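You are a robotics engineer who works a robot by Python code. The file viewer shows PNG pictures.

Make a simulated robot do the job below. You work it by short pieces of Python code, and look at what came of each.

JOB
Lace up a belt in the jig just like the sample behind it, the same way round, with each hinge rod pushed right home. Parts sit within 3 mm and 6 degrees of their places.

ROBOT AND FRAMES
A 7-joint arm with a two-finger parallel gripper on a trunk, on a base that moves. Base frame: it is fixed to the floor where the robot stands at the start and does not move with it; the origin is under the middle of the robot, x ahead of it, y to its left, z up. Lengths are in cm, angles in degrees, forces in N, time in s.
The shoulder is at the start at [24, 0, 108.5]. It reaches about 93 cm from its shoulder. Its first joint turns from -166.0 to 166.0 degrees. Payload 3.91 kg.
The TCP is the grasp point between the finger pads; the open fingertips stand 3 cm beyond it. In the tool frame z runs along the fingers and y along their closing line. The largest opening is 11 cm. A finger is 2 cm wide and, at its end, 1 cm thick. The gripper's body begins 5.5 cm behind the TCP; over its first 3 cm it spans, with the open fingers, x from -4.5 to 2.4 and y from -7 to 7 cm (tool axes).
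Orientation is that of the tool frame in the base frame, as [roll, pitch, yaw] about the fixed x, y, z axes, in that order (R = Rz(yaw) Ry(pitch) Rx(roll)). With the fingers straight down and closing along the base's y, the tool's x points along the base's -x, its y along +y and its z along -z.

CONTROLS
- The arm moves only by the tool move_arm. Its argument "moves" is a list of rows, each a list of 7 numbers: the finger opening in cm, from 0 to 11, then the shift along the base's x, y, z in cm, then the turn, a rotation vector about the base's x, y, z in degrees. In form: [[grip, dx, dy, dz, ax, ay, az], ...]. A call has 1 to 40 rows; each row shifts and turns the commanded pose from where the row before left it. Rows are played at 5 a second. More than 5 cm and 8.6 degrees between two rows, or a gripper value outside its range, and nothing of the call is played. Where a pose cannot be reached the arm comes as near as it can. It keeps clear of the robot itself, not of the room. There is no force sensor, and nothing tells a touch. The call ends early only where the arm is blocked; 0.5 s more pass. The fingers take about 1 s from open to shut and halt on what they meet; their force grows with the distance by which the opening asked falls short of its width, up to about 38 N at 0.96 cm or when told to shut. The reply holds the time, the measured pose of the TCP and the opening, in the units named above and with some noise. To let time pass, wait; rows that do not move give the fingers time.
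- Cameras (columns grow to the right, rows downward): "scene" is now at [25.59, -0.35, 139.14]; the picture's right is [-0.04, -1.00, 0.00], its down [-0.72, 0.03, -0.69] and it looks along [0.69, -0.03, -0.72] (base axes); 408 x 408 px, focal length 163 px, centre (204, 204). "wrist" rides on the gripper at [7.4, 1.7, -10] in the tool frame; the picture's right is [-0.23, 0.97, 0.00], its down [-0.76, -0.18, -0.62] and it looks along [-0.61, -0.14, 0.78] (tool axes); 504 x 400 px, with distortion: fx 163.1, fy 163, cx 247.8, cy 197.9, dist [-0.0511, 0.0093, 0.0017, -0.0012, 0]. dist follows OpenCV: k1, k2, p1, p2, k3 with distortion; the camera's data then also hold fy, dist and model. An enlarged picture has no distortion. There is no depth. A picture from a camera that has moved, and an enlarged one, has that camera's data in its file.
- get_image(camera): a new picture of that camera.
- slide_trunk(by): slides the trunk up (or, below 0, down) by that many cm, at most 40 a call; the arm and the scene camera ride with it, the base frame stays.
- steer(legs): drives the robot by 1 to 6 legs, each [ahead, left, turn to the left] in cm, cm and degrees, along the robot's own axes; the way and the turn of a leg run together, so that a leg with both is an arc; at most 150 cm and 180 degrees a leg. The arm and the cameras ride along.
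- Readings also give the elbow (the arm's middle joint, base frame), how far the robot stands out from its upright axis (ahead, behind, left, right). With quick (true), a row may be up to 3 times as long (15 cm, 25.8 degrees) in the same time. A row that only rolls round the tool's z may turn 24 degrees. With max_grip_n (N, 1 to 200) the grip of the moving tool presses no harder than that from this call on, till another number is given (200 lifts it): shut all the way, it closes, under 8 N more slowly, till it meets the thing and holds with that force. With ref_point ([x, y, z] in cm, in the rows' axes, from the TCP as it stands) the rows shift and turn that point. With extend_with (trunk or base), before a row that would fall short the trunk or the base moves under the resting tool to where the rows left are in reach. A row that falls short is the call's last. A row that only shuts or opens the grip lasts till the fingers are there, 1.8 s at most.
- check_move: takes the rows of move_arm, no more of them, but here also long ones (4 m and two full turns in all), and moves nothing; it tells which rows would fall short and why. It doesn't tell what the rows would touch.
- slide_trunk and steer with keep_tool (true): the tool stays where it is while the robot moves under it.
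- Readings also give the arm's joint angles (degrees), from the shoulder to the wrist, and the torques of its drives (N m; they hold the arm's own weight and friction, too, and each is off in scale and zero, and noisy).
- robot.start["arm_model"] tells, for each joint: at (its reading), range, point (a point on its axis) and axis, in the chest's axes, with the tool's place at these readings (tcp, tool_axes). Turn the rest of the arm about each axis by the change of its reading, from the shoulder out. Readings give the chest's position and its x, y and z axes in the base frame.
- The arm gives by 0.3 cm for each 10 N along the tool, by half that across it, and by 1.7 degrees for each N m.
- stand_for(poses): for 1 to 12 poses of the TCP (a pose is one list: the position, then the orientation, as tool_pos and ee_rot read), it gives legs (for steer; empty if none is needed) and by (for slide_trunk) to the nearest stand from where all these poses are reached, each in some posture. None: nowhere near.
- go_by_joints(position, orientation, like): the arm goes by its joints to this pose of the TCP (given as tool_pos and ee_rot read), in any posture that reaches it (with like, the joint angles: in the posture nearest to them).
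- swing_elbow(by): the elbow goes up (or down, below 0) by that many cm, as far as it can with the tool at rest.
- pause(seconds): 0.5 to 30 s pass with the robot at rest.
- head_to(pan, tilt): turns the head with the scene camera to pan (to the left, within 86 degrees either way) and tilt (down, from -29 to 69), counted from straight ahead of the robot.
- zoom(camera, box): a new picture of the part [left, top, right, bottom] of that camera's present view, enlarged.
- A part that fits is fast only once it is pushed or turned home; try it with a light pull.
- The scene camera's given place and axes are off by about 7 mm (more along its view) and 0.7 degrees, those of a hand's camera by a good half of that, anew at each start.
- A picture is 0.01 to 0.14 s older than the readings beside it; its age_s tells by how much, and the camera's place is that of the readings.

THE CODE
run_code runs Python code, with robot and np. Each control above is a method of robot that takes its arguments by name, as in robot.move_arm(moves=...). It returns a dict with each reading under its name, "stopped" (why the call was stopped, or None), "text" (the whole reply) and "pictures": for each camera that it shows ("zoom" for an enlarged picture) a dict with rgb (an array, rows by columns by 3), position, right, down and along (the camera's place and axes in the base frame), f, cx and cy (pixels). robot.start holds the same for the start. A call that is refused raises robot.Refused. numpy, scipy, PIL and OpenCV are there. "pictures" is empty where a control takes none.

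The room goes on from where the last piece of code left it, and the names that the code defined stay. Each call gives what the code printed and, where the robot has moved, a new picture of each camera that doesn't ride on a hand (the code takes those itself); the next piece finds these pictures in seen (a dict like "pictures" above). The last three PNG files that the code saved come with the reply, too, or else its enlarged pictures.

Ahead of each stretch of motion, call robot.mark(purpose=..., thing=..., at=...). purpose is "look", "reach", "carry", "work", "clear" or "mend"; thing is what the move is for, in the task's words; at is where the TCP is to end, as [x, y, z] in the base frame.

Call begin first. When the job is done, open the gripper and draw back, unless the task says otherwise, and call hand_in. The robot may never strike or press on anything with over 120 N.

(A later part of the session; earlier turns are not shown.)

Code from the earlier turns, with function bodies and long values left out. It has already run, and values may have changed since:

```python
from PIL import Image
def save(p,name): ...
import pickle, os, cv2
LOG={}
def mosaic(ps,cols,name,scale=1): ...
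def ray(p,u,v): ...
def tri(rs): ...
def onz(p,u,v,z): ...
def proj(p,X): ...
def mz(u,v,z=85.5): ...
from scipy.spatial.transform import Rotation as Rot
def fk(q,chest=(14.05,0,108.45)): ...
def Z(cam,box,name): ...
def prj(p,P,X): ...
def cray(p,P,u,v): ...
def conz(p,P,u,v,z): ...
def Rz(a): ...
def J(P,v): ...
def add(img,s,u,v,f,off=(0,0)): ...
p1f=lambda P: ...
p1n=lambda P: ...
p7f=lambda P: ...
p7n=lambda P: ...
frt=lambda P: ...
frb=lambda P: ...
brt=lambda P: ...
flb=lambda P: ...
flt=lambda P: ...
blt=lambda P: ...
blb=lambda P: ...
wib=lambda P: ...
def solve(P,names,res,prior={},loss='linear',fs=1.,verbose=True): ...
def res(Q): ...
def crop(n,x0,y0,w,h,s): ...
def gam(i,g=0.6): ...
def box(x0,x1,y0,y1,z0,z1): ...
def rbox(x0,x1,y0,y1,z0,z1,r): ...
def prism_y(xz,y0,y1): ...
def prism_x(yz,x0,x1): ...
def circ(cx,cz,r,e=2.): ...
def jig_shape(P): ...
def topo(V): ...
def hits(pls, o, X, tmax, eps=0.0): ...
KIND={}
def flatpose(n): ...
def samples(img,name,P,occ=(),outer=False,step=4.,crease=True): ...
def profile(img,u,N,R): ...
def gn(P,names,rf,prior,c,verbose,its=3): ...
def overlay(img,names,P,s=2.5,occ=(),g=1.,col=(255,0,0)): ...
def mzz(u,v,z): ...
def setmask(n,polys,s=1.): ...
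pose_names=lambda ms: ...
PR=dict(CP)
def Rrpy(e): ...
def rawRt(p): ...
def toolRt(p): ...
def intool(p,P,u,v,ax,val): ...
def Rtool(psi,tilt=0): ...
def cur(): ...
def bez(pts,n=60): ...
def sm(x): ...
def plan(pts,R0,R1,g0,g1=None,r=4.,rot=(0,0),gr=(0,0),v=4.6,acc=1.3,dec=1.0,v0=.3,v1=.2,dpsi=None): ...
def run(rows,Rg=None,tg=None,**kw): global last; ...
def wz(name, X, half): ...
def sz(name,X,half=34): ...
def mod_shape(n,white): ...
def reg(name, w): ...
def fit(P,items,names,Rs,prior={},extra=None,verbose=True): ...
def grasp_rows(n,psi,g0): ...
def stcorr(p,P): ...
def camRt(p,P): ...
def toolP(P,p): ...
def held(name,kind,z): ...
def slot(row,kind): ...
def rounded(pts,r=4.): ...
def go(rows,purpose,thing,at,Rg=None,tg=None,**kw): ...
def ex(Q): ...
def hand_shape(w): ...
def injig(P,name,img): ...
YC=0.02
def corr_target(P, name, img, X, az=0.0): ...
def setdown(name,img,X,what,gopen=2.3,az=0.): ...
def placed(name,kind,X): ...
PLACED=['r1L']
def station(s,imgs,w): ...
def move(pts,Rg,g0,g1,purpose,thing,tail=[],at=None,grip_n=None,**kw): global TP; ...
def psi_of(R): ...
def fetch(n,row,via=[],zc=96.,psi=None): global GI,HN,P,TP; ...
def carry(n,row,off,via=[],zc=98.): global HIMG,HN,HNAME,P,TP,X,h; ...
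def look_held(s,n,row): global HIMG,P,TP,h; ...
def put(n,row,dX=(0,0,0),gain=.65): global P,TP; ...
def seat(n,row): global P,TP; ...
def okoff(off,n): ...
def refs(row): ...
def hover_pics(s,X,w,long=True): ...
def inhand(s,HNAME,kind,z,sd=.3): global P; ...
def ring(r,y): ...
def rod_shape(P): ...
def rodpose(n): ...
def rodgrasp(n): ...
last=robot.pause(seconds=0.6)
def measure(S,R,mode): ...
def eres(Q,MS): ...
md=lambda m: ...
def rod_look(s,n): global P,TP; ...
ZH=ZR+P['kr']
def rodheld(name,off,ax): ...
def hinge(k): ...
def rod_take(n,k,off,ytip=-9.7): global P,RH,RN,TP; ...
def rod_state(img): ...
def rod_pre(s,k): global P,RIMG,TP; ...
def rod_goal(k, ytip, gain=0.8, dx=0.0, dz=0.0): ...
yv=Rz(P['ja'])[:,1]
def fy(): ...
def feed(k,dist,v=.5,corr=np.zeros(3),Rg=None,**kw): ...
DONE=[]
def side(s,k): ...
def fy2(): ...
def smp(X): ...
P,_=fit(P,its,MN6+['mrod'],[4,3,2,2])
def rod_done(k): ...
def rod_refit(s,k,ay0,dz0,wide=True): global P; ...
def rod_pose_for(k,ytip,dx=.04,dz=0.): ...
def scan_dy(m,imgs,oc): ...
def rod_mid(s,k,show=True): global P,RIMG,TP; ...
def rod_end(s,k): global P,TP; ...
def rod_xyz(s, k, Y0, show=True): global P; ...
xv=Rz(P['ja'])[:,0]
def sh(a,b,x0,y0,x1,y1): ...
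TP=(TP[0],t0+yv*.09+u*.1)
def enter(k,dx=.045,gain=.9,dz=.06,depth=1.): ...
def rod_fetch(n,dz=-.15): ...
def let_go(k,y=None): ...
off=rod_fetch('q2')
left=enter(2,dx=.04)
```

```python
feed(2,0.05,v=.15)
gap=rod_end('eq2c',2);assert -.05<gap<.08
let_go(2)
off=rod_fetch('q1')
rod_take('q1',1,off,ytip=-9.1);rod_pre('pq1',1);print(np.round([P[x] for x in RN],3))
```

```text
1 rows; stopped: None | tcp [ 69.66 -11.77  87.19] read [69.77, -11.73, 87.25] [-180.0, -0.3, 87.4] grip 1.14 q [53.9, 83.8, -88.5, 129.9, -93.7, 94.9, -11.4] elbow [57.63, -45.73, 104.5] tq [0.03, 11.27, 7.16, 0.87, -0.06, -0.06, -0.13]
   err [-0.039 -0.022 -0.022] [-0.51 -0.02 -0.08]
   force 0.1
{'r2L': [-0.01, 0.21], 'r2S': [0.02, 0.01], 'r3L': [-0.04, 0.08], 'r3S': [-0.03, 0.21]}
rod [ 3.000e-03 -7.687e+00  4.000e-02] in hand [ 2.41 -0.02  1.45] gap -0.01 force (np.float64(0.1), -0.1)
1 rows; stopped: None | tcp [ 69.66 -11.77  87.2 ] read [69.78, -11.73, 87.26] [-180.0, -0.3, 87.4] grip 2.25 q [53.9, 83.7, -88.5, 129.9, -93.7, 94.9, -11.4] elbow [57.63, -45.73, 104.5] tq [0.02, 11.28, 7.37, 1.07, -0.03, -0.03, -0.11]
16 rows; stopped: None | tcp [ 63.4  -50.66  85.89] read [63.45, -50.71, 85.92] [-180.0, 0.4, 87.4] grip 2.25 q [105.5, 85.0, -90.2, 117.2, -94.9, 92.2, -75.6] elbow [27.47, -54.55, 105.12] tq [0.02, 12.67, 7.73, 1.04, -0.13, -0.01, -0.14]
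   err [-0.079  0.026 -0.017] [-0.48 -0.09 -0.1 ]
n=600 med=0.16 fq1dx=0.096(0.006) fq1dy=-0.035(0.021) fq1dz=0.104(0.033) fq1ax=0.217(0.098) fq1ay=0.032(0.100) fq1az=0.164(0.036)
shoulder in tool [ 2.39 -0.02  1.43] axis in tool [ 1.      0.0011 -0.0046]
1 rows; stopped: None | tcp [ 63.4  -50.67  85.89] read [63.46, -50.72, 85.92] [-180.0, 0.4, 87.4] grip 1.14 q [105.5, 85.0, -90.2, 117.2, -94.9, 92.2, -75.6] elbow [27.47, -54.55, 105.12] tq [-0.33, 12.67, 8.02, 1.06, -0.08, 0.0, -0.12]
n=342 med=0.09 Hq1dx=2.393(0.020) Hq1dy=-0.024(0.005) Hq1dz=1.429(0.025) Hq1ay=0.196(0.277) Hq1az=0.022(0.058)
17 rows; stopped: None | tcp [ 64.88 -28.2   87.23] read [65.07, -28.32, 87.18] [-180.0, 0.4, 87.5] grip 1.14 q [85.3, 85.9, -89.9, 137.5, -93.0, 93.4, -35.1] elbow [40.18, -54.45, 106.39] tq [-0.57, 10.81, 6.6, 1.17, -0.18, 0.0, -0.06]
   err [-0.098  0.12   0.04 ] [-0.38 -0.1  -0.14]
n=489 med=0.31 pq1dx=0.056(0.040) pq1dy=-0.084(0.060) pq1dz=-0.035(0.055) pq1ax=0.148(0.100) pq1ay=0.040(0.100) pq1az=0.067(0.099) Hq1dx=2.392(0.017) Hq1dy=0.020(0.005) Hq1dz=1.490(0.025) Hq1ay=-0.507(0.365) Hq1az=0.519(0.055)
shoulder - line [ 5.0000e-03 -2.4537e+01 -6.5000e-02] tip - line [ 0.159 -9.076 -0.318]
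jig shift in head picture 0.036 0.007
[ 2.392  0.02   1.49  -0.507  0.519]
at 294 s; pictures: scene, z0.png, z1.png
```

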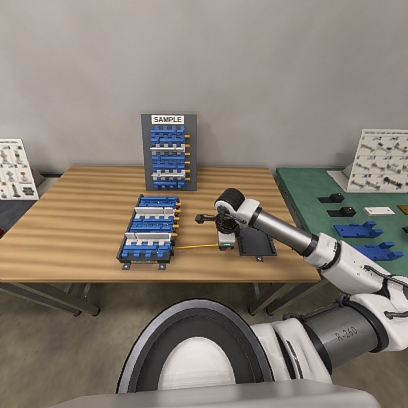

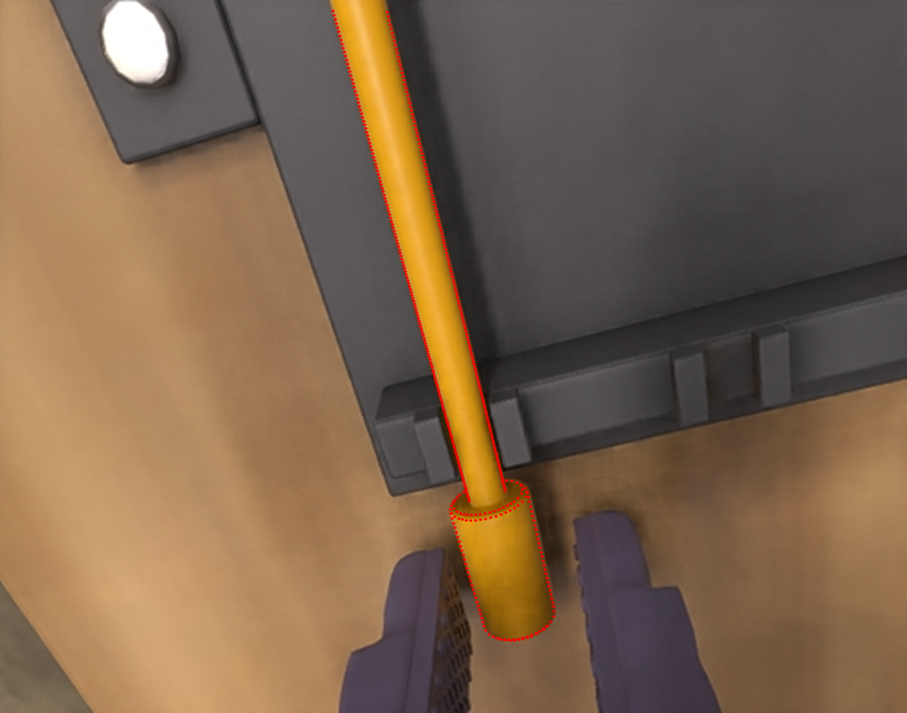

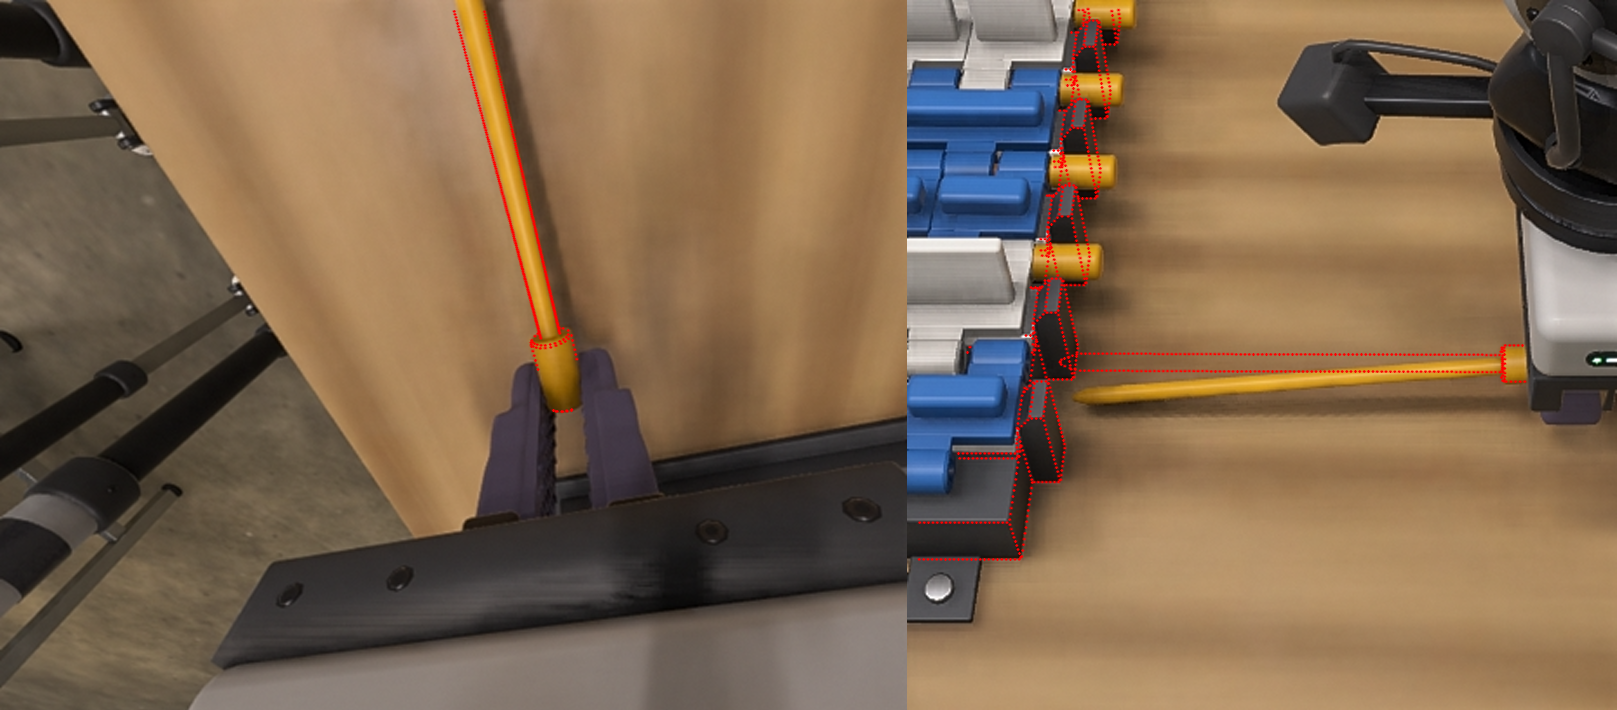

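```python
print({k:round(P[k],3) for k in P if k.startswith('Hq5')}, last['gripper_width'])
rod_refit('pq1r',1,-8.,1.85)
```

```text
{'Hq5dx': 2.832, 'Hq5dy': 0.007, 'Hq5dz': 2.283, 'Hq5ay': -10.572, 'Hq5az': -0.552} 1.14
n=609 med=0.22 pq1rdx=0.181(0.038) pq1rdy=-0.023(0.045) pq1rdz=0.046(0.055) pq1rax=0.094(0.099) pq1ray=-0.001(0.100) pq1raz=-0.027(0.098) Hq1dx=2.288(0.028) Hq1dy=-0.025(0.006) Hq1dz=1.844(0.047) Hq1ay=-8.783(0.224) Hq1az=0.000(0.045)
shoulder - line [  0.087 -24.579  -0.34 ] tip - line [ 0.13  -9.317 -2.829]
jig shift in head picture 0.036 0.007
in hand [ 2.288 -0.025  1.844 -8.783  0.   ]
at 294 s; pictures: z1.png
```

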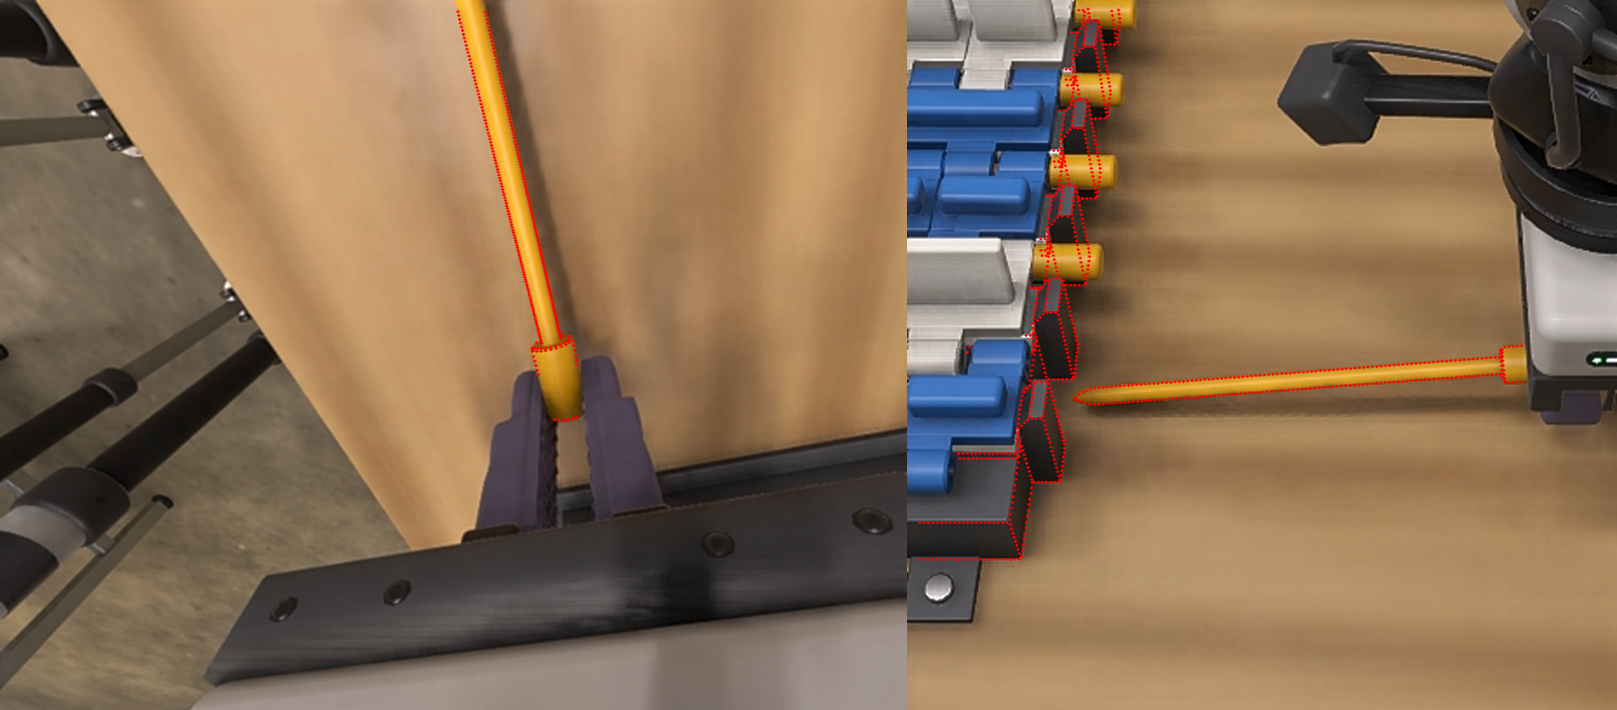

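```python
Rg,tg=rod_pose_for(1,-8.9,dx=.04,dz=.04);print(tg-TP[1],Rot.from_matrix(Rg@TP[0].T).as_rotvec(degrees=True))
move([tg],Rg,0,0,'mend','hinge rod for hinge 1',v=.15,acc=.05,dec=.05,v0=.06,v1=.05,rot=(0,0))
for key,sd in zip(RN,(.05,.015,.08,.6,.15)): PR[key]=(P[key],sd)
rod_pre('pq1b',1);print(np.round([P[x] for x in RN],3))
```

```text
[-0.04243313 -0.0535293  -0.00986483] [ 9.25388866 -0.40932851  0.16196106]
37 rows; stopped: None | tcp [ 64.93 -28.35  87.21] read [64.9, -28.27, 87.27] [-180.0, -8.9, 87.1] grip 1.14 q [90.0, 81.8, -88.7, 135.8, -88.9, 90.1, -41.2] elbow [37.32, -54.71, 103.3] tq [-0.22, 9.88, 6.82, 0.99, 0.16, -0.23, -0.14]
   err [-0.079 -0.067 -0.058] [ 0.03  0.11 -0.29]
n=665 med=0.22 pq1bdx=0.134(0.036) pq1bdy=0.033(0.037) pq1bdz=0.077(0.053) pq1bax=0.032(0.098) pq1bay=-0.049(0.100) pq1baz=0.035(0.095) Hq1dx=2.248(0.023) Hq1dy=-0.033(0.005) Hq1dz=1.915(0.039) Hq1ay=-8.423(0.193) Hq1az=0.050(0.041)
shoulder - line [ 9.8000e-02 -2.4423e+01 -1.5000e-02] tip - line [ 0.181 -8.96   0.097]
jig shift in head picture 0.033 0.005
[ 2.248 -0.033  1.915 -8.423  0.05 ]
at 301 s; pictures: scene, z1.png
```

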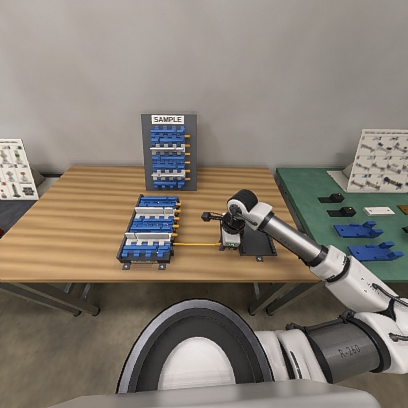

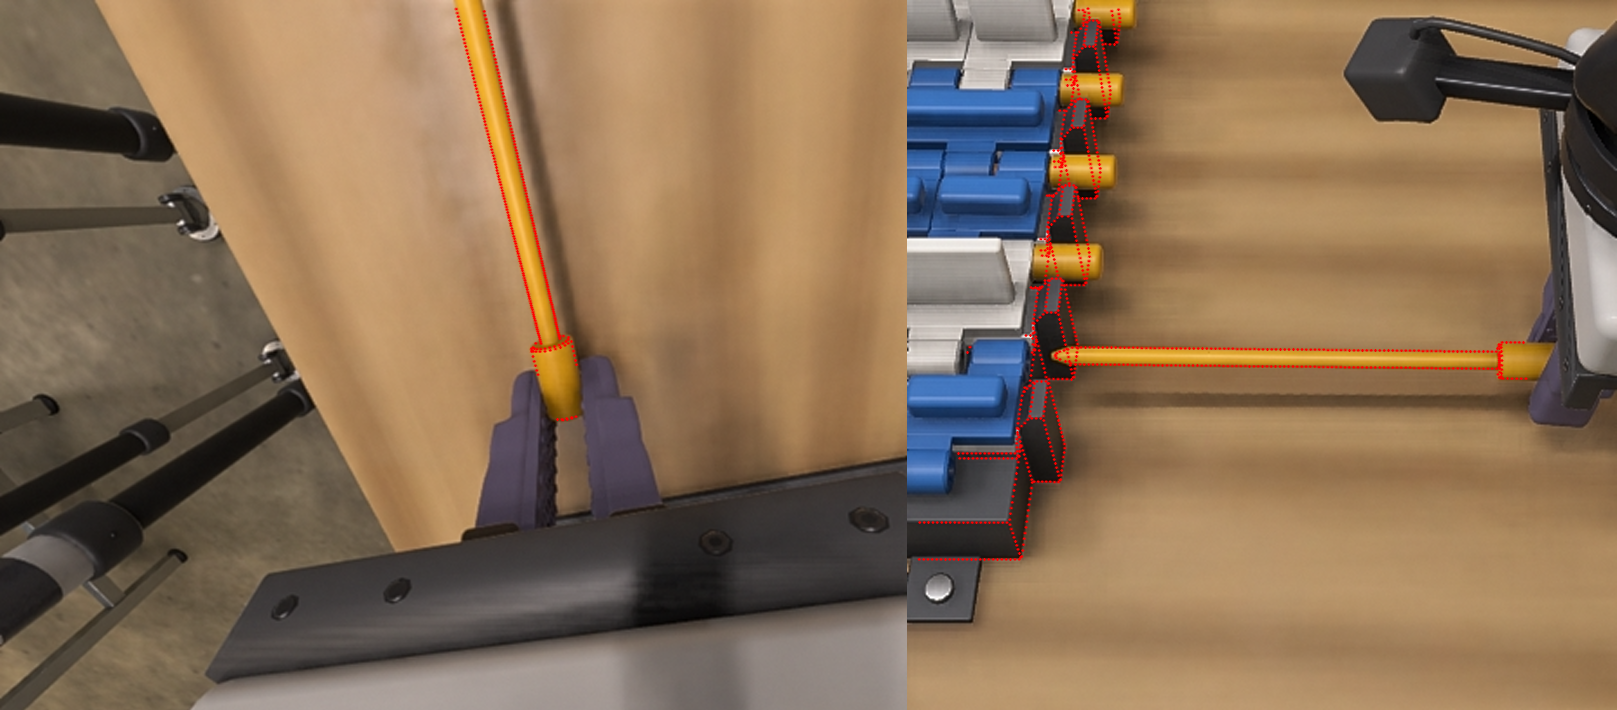

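```python
left=enter(1,dx=.055,dz=.05)
feed(1,4.5,v=.8);assert abs(fy())<4
feed(1,left-4.5-1.3,v=.9)
gap=rod_end('eq1',1)
```

```text
6 rows; stopped: None | tcp [ 64.93 -26.4   87.29] read [65.06, -26.26, 87.23] [-180.0, -8.3, 87.2] grip 1.14 q [86.9, 81.8, -88.4, 137.0, -89.5, 90.5, -37.0] elbow [39.32, -54.36, 103.28] tq [-0.5, 11.31, 7.12, 1.51, 0.11, -0.15, -0.1]
   err [-0.176 -0.059 -0.039] [-0.46 -0.01 -0.18]
force (np.float64(-1.6), -0.5)
9 rows; stopped: None | tcp [ 65.09 -21.93  87.12] read [65.23, -21.85, 87.16] [-179.9, -8.3, 87.2] grip 1.14 q [80.1, 82.0, -88.8, 138.7, -90.4, 89.6, -28.5] elbow [43.3, -53.41, 103.46] tq [-0.29, 10.8, 6.49, 1.08, -0.06, -0.22, -0.1]
   err [-0.214 -0.087 -0.205] [-0.31 -0.03 -0.12]
   force -0.9
13 rows; stopped: None | tcp [ 65.61 -13.37  87.17] read [65.6, -13.21, 87.16] [-180.0, -8.3, 87.3] grip 1.14 q [64.7, 81.3, -89.1, 138.7, -93.1, 89.1, -13.2] elbow [52.18, -49.98, 103.06] tq [-0.36, 10.39, 6.44, 1.45, -0.07, -0.25, -0.11]
   err [-0.077 -0.179 -0.153] [-0.41  0.02 -0.23]
   force -1.1
{'r1L': [-0.07, 0.07], 'r1S': [-0.05, 0.21], 'r2L': [-0.03, 0.21], 'r2S': [0.02, 0.01]}
rod [-0.056 -9.3    0.024] in hand [ 2.32 -0.01  1.78] gap 1.602 force (np.float64(-1.1), -1.0)
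at 308 s; pictures: scene, z1.png
```

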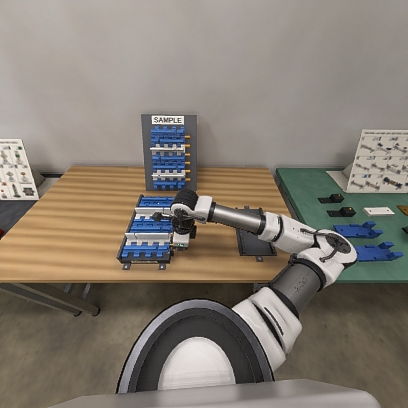

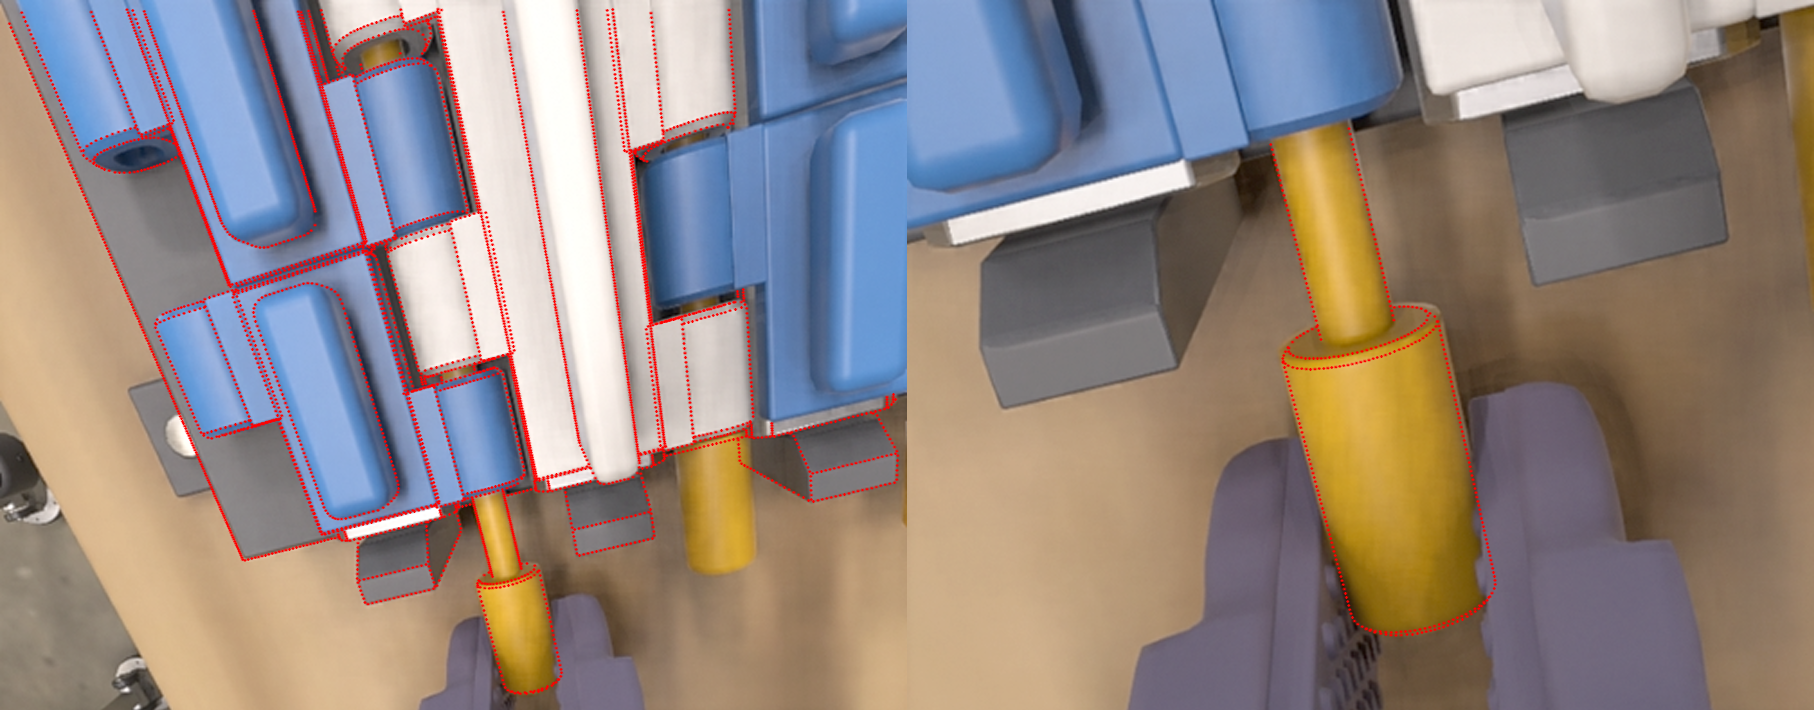

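```python
t=TP[1]-yv*.45
robot.mark(purpose='mend',thing='hinge rod in hinge 1',at=[float(a) for a in t])
run([[1.8,0,0,0,0,0,0],[1.8,*[float(a) for a in -yv*.25],0,0,0],[1.8,*[float(a) for a in -yv*.2],0,0,0],[1.8,0,0,0,0,0,0],[0,0,0,0,0,0,0]])
TP=(TP[0],t+yv*.06)
for x,v in zip(RN[:3],(J(P,[P['done1dx'],P['done1dy'],ZH])-TP[1])@TP[0]): P[x]=float(v)
gap=rod_end('eq1b',1)
```

```text
5 rows; stopped: None | tcp [ 65.56 -13.74  87.16] read [65.53, -13.77, 87.17] [-180.0, -8.3, 87.2] grip 1.05 q [65.5, 81.3, -89.1, 138.8, -93.0, 89.0, -14.0] elbow [51.77, -49.83, 103.06] tq [-0.47, 10.35, 6.48, 1.38, -0.03, -0.14, -0.1]
{'r1L': [-0.08, 0.07], 'r1S': [-0.06, 0.2], 'r2L': [-0.04, 0.2], 'r2S': [0.02, 0.01]}
rod [-0.031 -9.243 -0.012] in hand [ 2.81 -0.    1.93] gap 1.54 force (np.float64(-1.5), -0.5)
at 310 s; pictures: scene, z1.png
```

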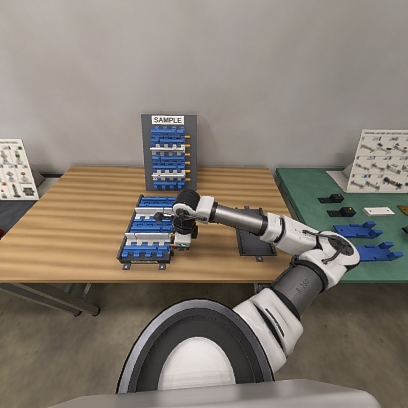

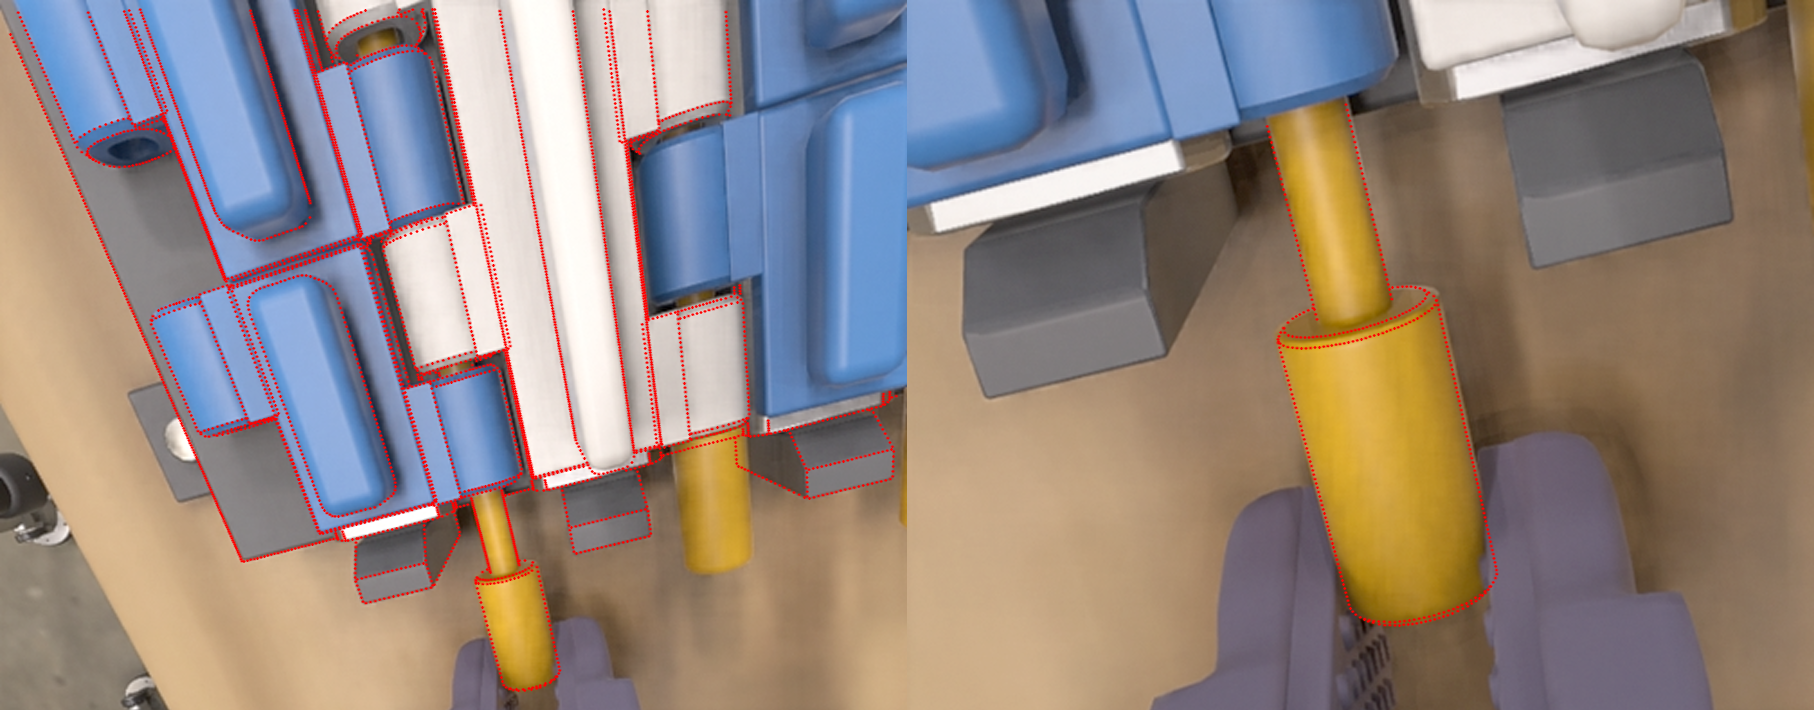

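```python
feed(1,1.52,v=.35,corr=np.array([0,0,.15])+xv*.03)
gap=rod_end('eq1c',1)
```

```text
6 rows; stopped: None | tcp [ 65.6  -12.22  87.29] read [65.64, -12.17, 87.41] [-179.9, -8.2, 87.2] grip 1.04 q [62.5, 81.6, -88.8, 138.4, -93.1, 89.0, -11.5] elbow [53.27, -48.72, 103.77] tq [-0.28, 10.24, 6.76, 1.45, -0.08, -0.23, -0.11]
   err [-0.027 -0.059 -0.125] [ 0.14 -0.02 -0.02]
   force -0.9
{'r1L': [-0.05, 0.06], 'r1S': [-0.05, 0.21], 'r2L': [-0.04, 0.22], 'r2S': [0.02, 0.01]}
rod [-1.900e-02 -7.758e+00 -4.000e-03] in hand [ 2.76 -0.02  2.03] gap 0.066 force (np.float64(-0.9), -0.9)
at 311 s; pictures: scene, z1.png
```

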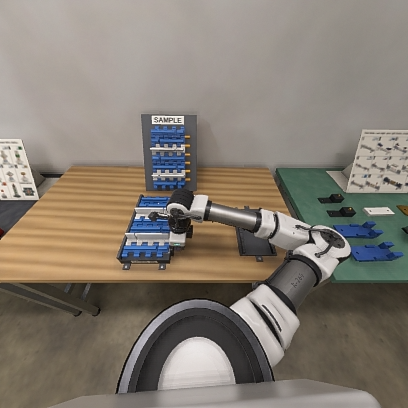

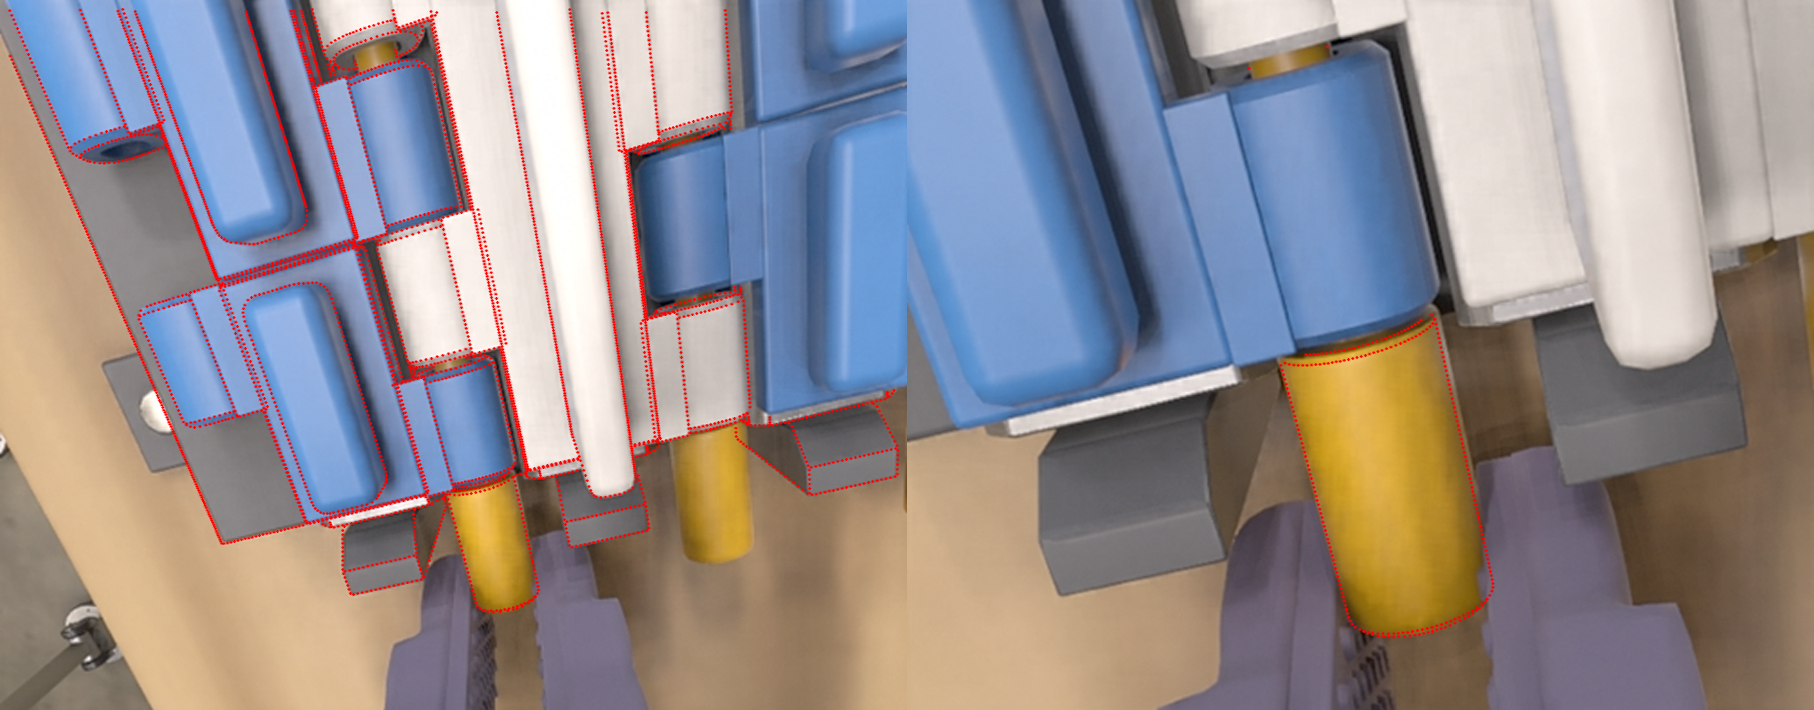

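```python
let_go(1,-7.74)
t=TP[1];e=J(P,[-2,-15.6,12.5])
b=t-yv*3.5+[0,0,3.5]
move([t-yv*1.4,b,e],Rtool(P['ja']+90),2.2,4.,'clear','laced belt',r=[(.8,1.5),3],rot=(2,1),v=2.,dec=.4,v1=.1)
for i,X in enumerate((-8,0,8)): wz(f'z{i}',J(P,[X,-7,1]),6)
sz('zs0',J(P,[-6,0,1]));sz('zs1',J(P,[7,0,1]))
mosaic([cv2.resize(gam(LOG[f'z{i}']['rgb'],.7),None,fx=1.25,fy=1.25,interpolation=cv2.INTER_CUBIC) for i in range(3)],3,'z1.png')
mosaic([cv2.resize(gam(LOG[f'zs{i}']['rgb'],.8),None,fx=2.2,fy=2.2,interpolation=cv2.INTER_CUBIC) for i in range(2)],2,'z2.png')
```

```text
1 rows; stopped: None | tcp [ 65.61 -12.27  87.28] read [65.63, -12.2, 87.42] [-180.0, -8.7, 87.1] grip 2.19 q [62.9, 81.3, -88.8, 138.5, -93.1, 88.7, -11.8] elbow [53.03, -48.85, 103.57] tq [-0.33, 9.88, 6.55, 1.3, -0.03, -0.21, -0.13]
11 rows; stopped: None | tcp [ 73.47 -17.38  97.37] read [73.53, -17.32, 97.46] [-179.6, -0.2, 87.3] grip 3.98 q [59.3, 95.6, -78.1, 121.9, -78.4, 97.0, -23.3] elbow [54.71, -47.94, 112.75] tq [-0.27, 12.54, 7.31, -0.78, -0.07, 0.05, -0.07]
   err [-0.    -0.046 -0.095] [ 0.13  0.31 -0.04]
at 314 s; pictures: scene, z1.png, z2.png
```

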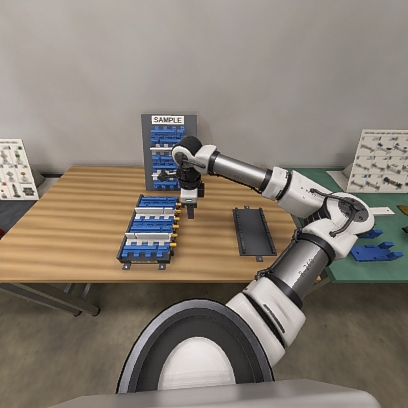

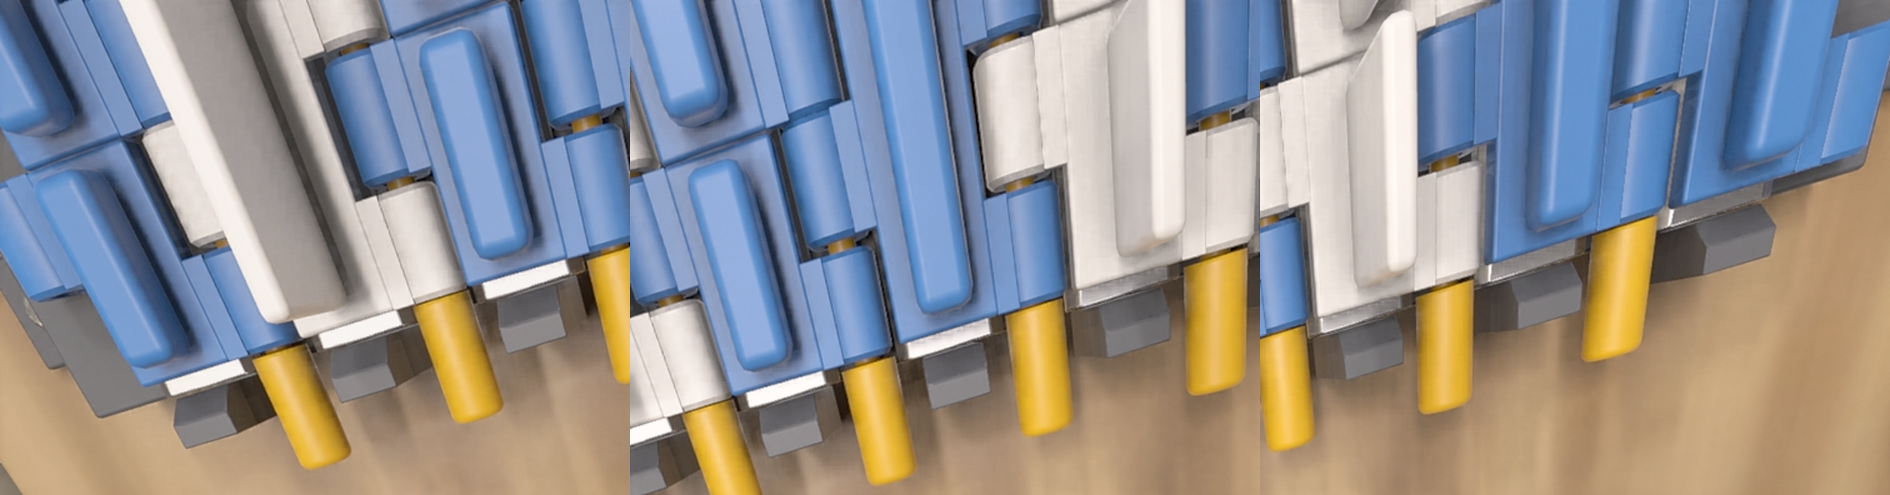

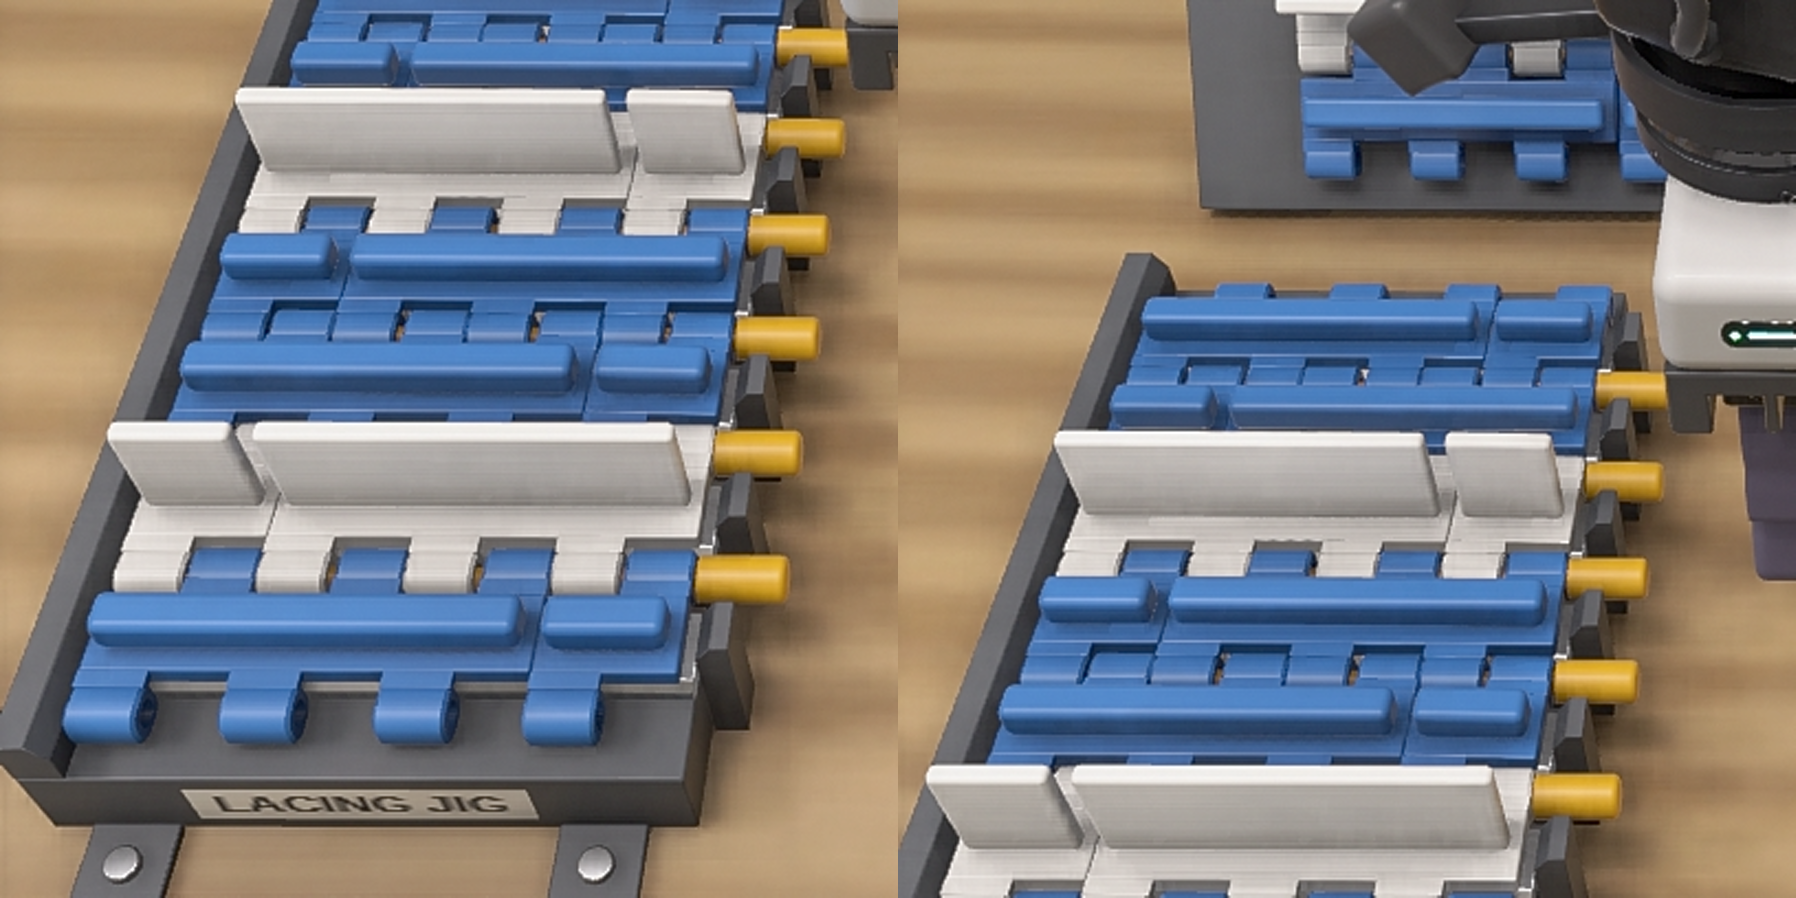

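```python
s='fin';imgs=[]
for k in range(1,7): wz(f'fin{k}',J(P,[4*k-14,-7.5,1]),5);imgs.append(f'fin{k}')
sc=[]
for i,(X,Y) in enumerate(((-7,0),(6,0))): sz(f'fins{i}',J(P,[X,Y,1]));sc.append(f'fins{i}')
h,SN=station(s,imgs+sc,last['gripper_width']);oc=PLACED+DONE+['jig']
right=[m for m in PLACED if (int(m[1])%2==1)==(m[2]=='S')]
P,_=fit(P,[(i,'jig','any',PLACED+DONE) for i in imgs]+[(i,m,'any',oc) for i in imgs for m in right],SN,[6,4,3],PR,verbose=False)
for m in PLACED:
    for key,sd in (('dx',.05),('dy',.15),('az',.3)): PR[m+key]=(P[m+key],sd)
for n in DONE:
    k=int(n[-1]);PR.update({n+'dx':(4*k-14,.06),n+'dy':(-7.75,.2),n+'dz':(ZH-.02,.03)});P[n+'dz']=ZH-.02
it=[(i,'jig','any',PLACED+DONE) for i in imgs]+[(i,m,'any',oc) for i in imgs for m in right]+[(i,n,'yellow',oc) for i in imgs for n in DONE]
P,MS=fit(P,it,SN+[m+key for m in right for key in('dx','dy','az')]+[n+key for n in DONE for key in ('dx','dy','dz')],[4,3,2,2],PR,verbose=False)
off=lambda Q,m:np.round(np.array([Q[m+'dx'],Q[m+'dy']])-slot(int(m[1]),KIND[m])[:2]-[0,YC],2).tolist()+[round(Q[m+'az'],1)]
print('wrist',{m:off(P,m) for m in right})
for k in range(1,7):
    n=f'done{k}';print(k,'rod',np.round([P[n+'dx']-(4*k-14),P[n+'dy'],P[n+'dz']-ZH],2),'from nominal',round(P[n+'dy']-(-7-P['kw']+YC),2),'gap',round(hinge(k)[1]-P[n+'dy'],2))
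Q=dict(P);Q,_=fit(Q,[(i,'jig','any',PLACED+DONE+[h]) for i in sc],['jx','jy'],[3,2],verbose=False)
Q,_=fit(Q,[(i,m,'any',oc+[h]) for i in sc for m in PLACED]+[(i,n,'yellow',oc+[h]) for i in sc for n in DONE],[m+key for m in PLACED for key in('dx','dy','az')]+[n+'dy' for n in DONE],[3,2,2],PR,verbose=False)
print('scene',{m:off(Q,m) for m in PLACED},[round(Q[f'done{k}dy'],2) for k in range(1,7)])
mosaic([overlay(i,right+DONE+['jig'],P,1.25,occ=oc,g=.7) for i in imgs],3,'z1.png')
```

```text
wrist {'r1S': [-0.02, 0.18, 0.2], 'r2L': [-0.01, 0.19, 0.2], 'r3S': [-0.02, 0.17, -0.8], 'r4L': [-0.04, 0.19, 0.0], 'r5S': [-0.06, 0.17, -0.9], 'r6L': [-0.12, 0.2, 0.1], 'r7S': [-0.11, 0.18, -0.3]}
1 rod [-0.   -7.78 -0.01] from nominal 0.12 gap 0.06
2 rod [ 0.   -7.73 -0.02] from nominal 0.17 gap 0.02
3 rod [-0.   -7.85 -0.04] from nominal 0.05 gap 0.12
4 rod [-0.09 -7.75 -0.05] from nominal 0.15 gap 0.03
5 rod [-0.12 -7.85 -0.03] from nominal 0.06 gap 0.11
6 rod [-0.09 -7.74 -0.06] from nominal 0.17 gap 0.03
scene {'r1L': [-0.04, 0.06, 0.0], 'r1S': [-0.09, 0.18, 0.3], 'r2L': [-0.04, 0.19, -0.0], 'r2S': [-0.03, 0.09, 0.0], 'r3L': [-0.01, 0.07, 0.1], 'r3S': [-0.04, 0.17, -0.8], 'r4L': [-0.02, 0.18, -0.2], 'r4S': [-0.01, 0.08, 0.1], 'r5L': [-0.01, 0.07, -0.1], 'r5S': [-0.02, 0.15, -1.1], 'r6L': [-0.05, 0.18, -0.1], 'r6S': [-0.01, 0.09, -0.1], 'r7L': [0.01, 0.05, -0.3], 'r7S': [-0.01, 0.14, -0.5]} [-7.72, -7.67, -7.8, -7.7, -7.82, -7.75]
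at 314 s; pictures: z1.png
```

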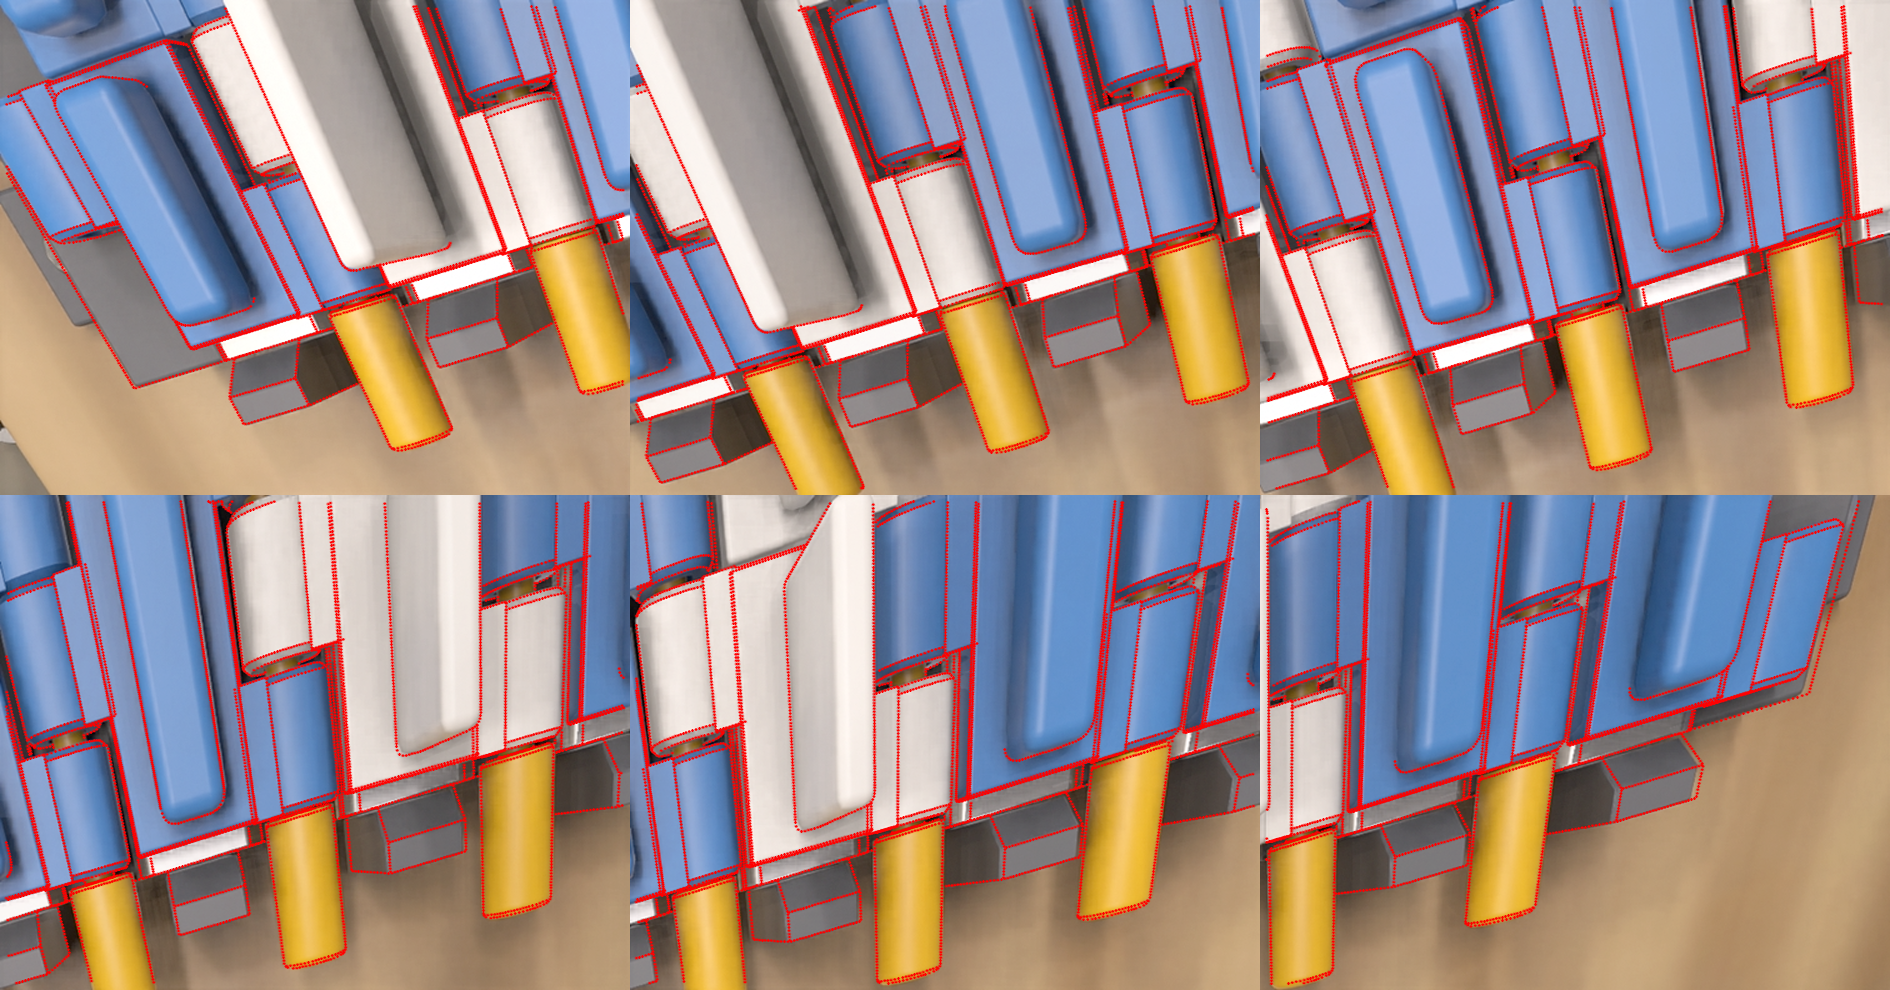

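```python
def behind(k,clear): return J(P,[4*k-14,P[f'done{k}dy']-P['qH']-1.0-clear,ZH+1.7])
def head_look(s,k):
    global P,TP
    xk=4*k-14;n=f'done{k}'
    wz(s+'a',J(P,[xk,-6,1]),7);wz(s+'b',J(P,[xk-1.5*np.sign(xk),-5,1]),12);wz(s+'c',J(P,[xk,-8.8,1]),3)
    h,SN=station(s,[s+i for i in 'abc'],last['gripper_width']);near=[m for m in PLACED if m[1] in(str(k),str(k+1))];oc=[h]+PLACED+DONE
    P,_=fit(P,[(s+i,'jig','any',oc) for i in 'ab'],SN,[5,3],PR,verbose=False)
    for m in near:
        for key,sd in (('dx',.05),('dy',.1),('az',.2)): PR[m+key]=(P[m+key],sd)
    PR.update({n+'dx':(xk,.05),n+'dy':(P[n+'dy'],.2),n+'dz':(ZH-.02,.01)})
    it=[(s+i,'jig','any',oc) for i in 'ab']+[(s+i,m,'any',oc+['jig']) for i in 'abc' for m in near]
    P,_=fit(P,it,SN+[m+key for m in near for key in ('dx','dy','az')],[4,3,2],PR,verbose=False);TP=toolP(P,LOG[s+'a'])
    P,_=fit(P,[(s+i,n,'yellow',['jig']+near) for i in 'ac']+[(s+'c',n,'any',['jig']+near)],[n+'dx',n+'dy',n+'dz'],[8,5,3,2],PR,verbose=False)
    o=(J(P,[P[n+'dx'],P[n+'dy']-P['qH'],P[n+'dz']])-TP[1])@TP[0];g=hinge(k)[1]-P[n+'dy']
    print({m:off_(P,m) for m in near},'rod Y',round(P[n+'dy'],3),'gap',round(g,3),'head end in tool',o.round(3),'force',fy2())
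    Image.fromarray(np.hstack([overlay(s+'c',[n,h],P,1.8,occ=[n,'jig',h]+near,g=.7)[:710],cv2.resize(gam(LOG[s+'c']['rgb'],.7),None,fx=1.8,fy=1.8,interpolation=cv2.INTER_CUBIC)[:710]])).save('z1.png')
    return g,o
off_=off
TP=toolP(P,LOG['fin3'])
e=behind(5,.3)
move([e-yv*1.8+[0,0,1.],e],Rtool(P['ja']+90),4.,0.,'reach','head of the hinge rod in hinge 5',r=[(3,1.2)],v=1.8,dec=.3,v1=.1)
g,o=head_look('hm5',5)
```

```text
11 rows; stopped: None | tcp [ 81.62 -13.89  87.52] read [81.63, -13.76, 87.51] [-179.8, 0.0, 87.5] grip 0.0 q [47.5, 89.5, -90.6, 107.2, -90.5, 89.6, -27.6] elbow [60.45, -42.96, 108.35] tq [-0.08, 13.92, 7.97, 1.04, -0.09, -0.05, -0.1]
   err [-0.016 -0.283  0.067] [ 0.02  0.11 -0.02]
{'r5L': [0.1, -0.02, 0.2], 'r5S': [0.13, 0.13, -0.9], 'r6L': [0.02, 0.13, -0.1], 'r6S': [0.05, 0.09, -0.1]} rod Y -7.78 gap 0.007 head end in tool [ 1.496 -0.009  1.551] force (np.float64(-0.2), -0.1)
at 317 s; pictures: scene, z1.png
```

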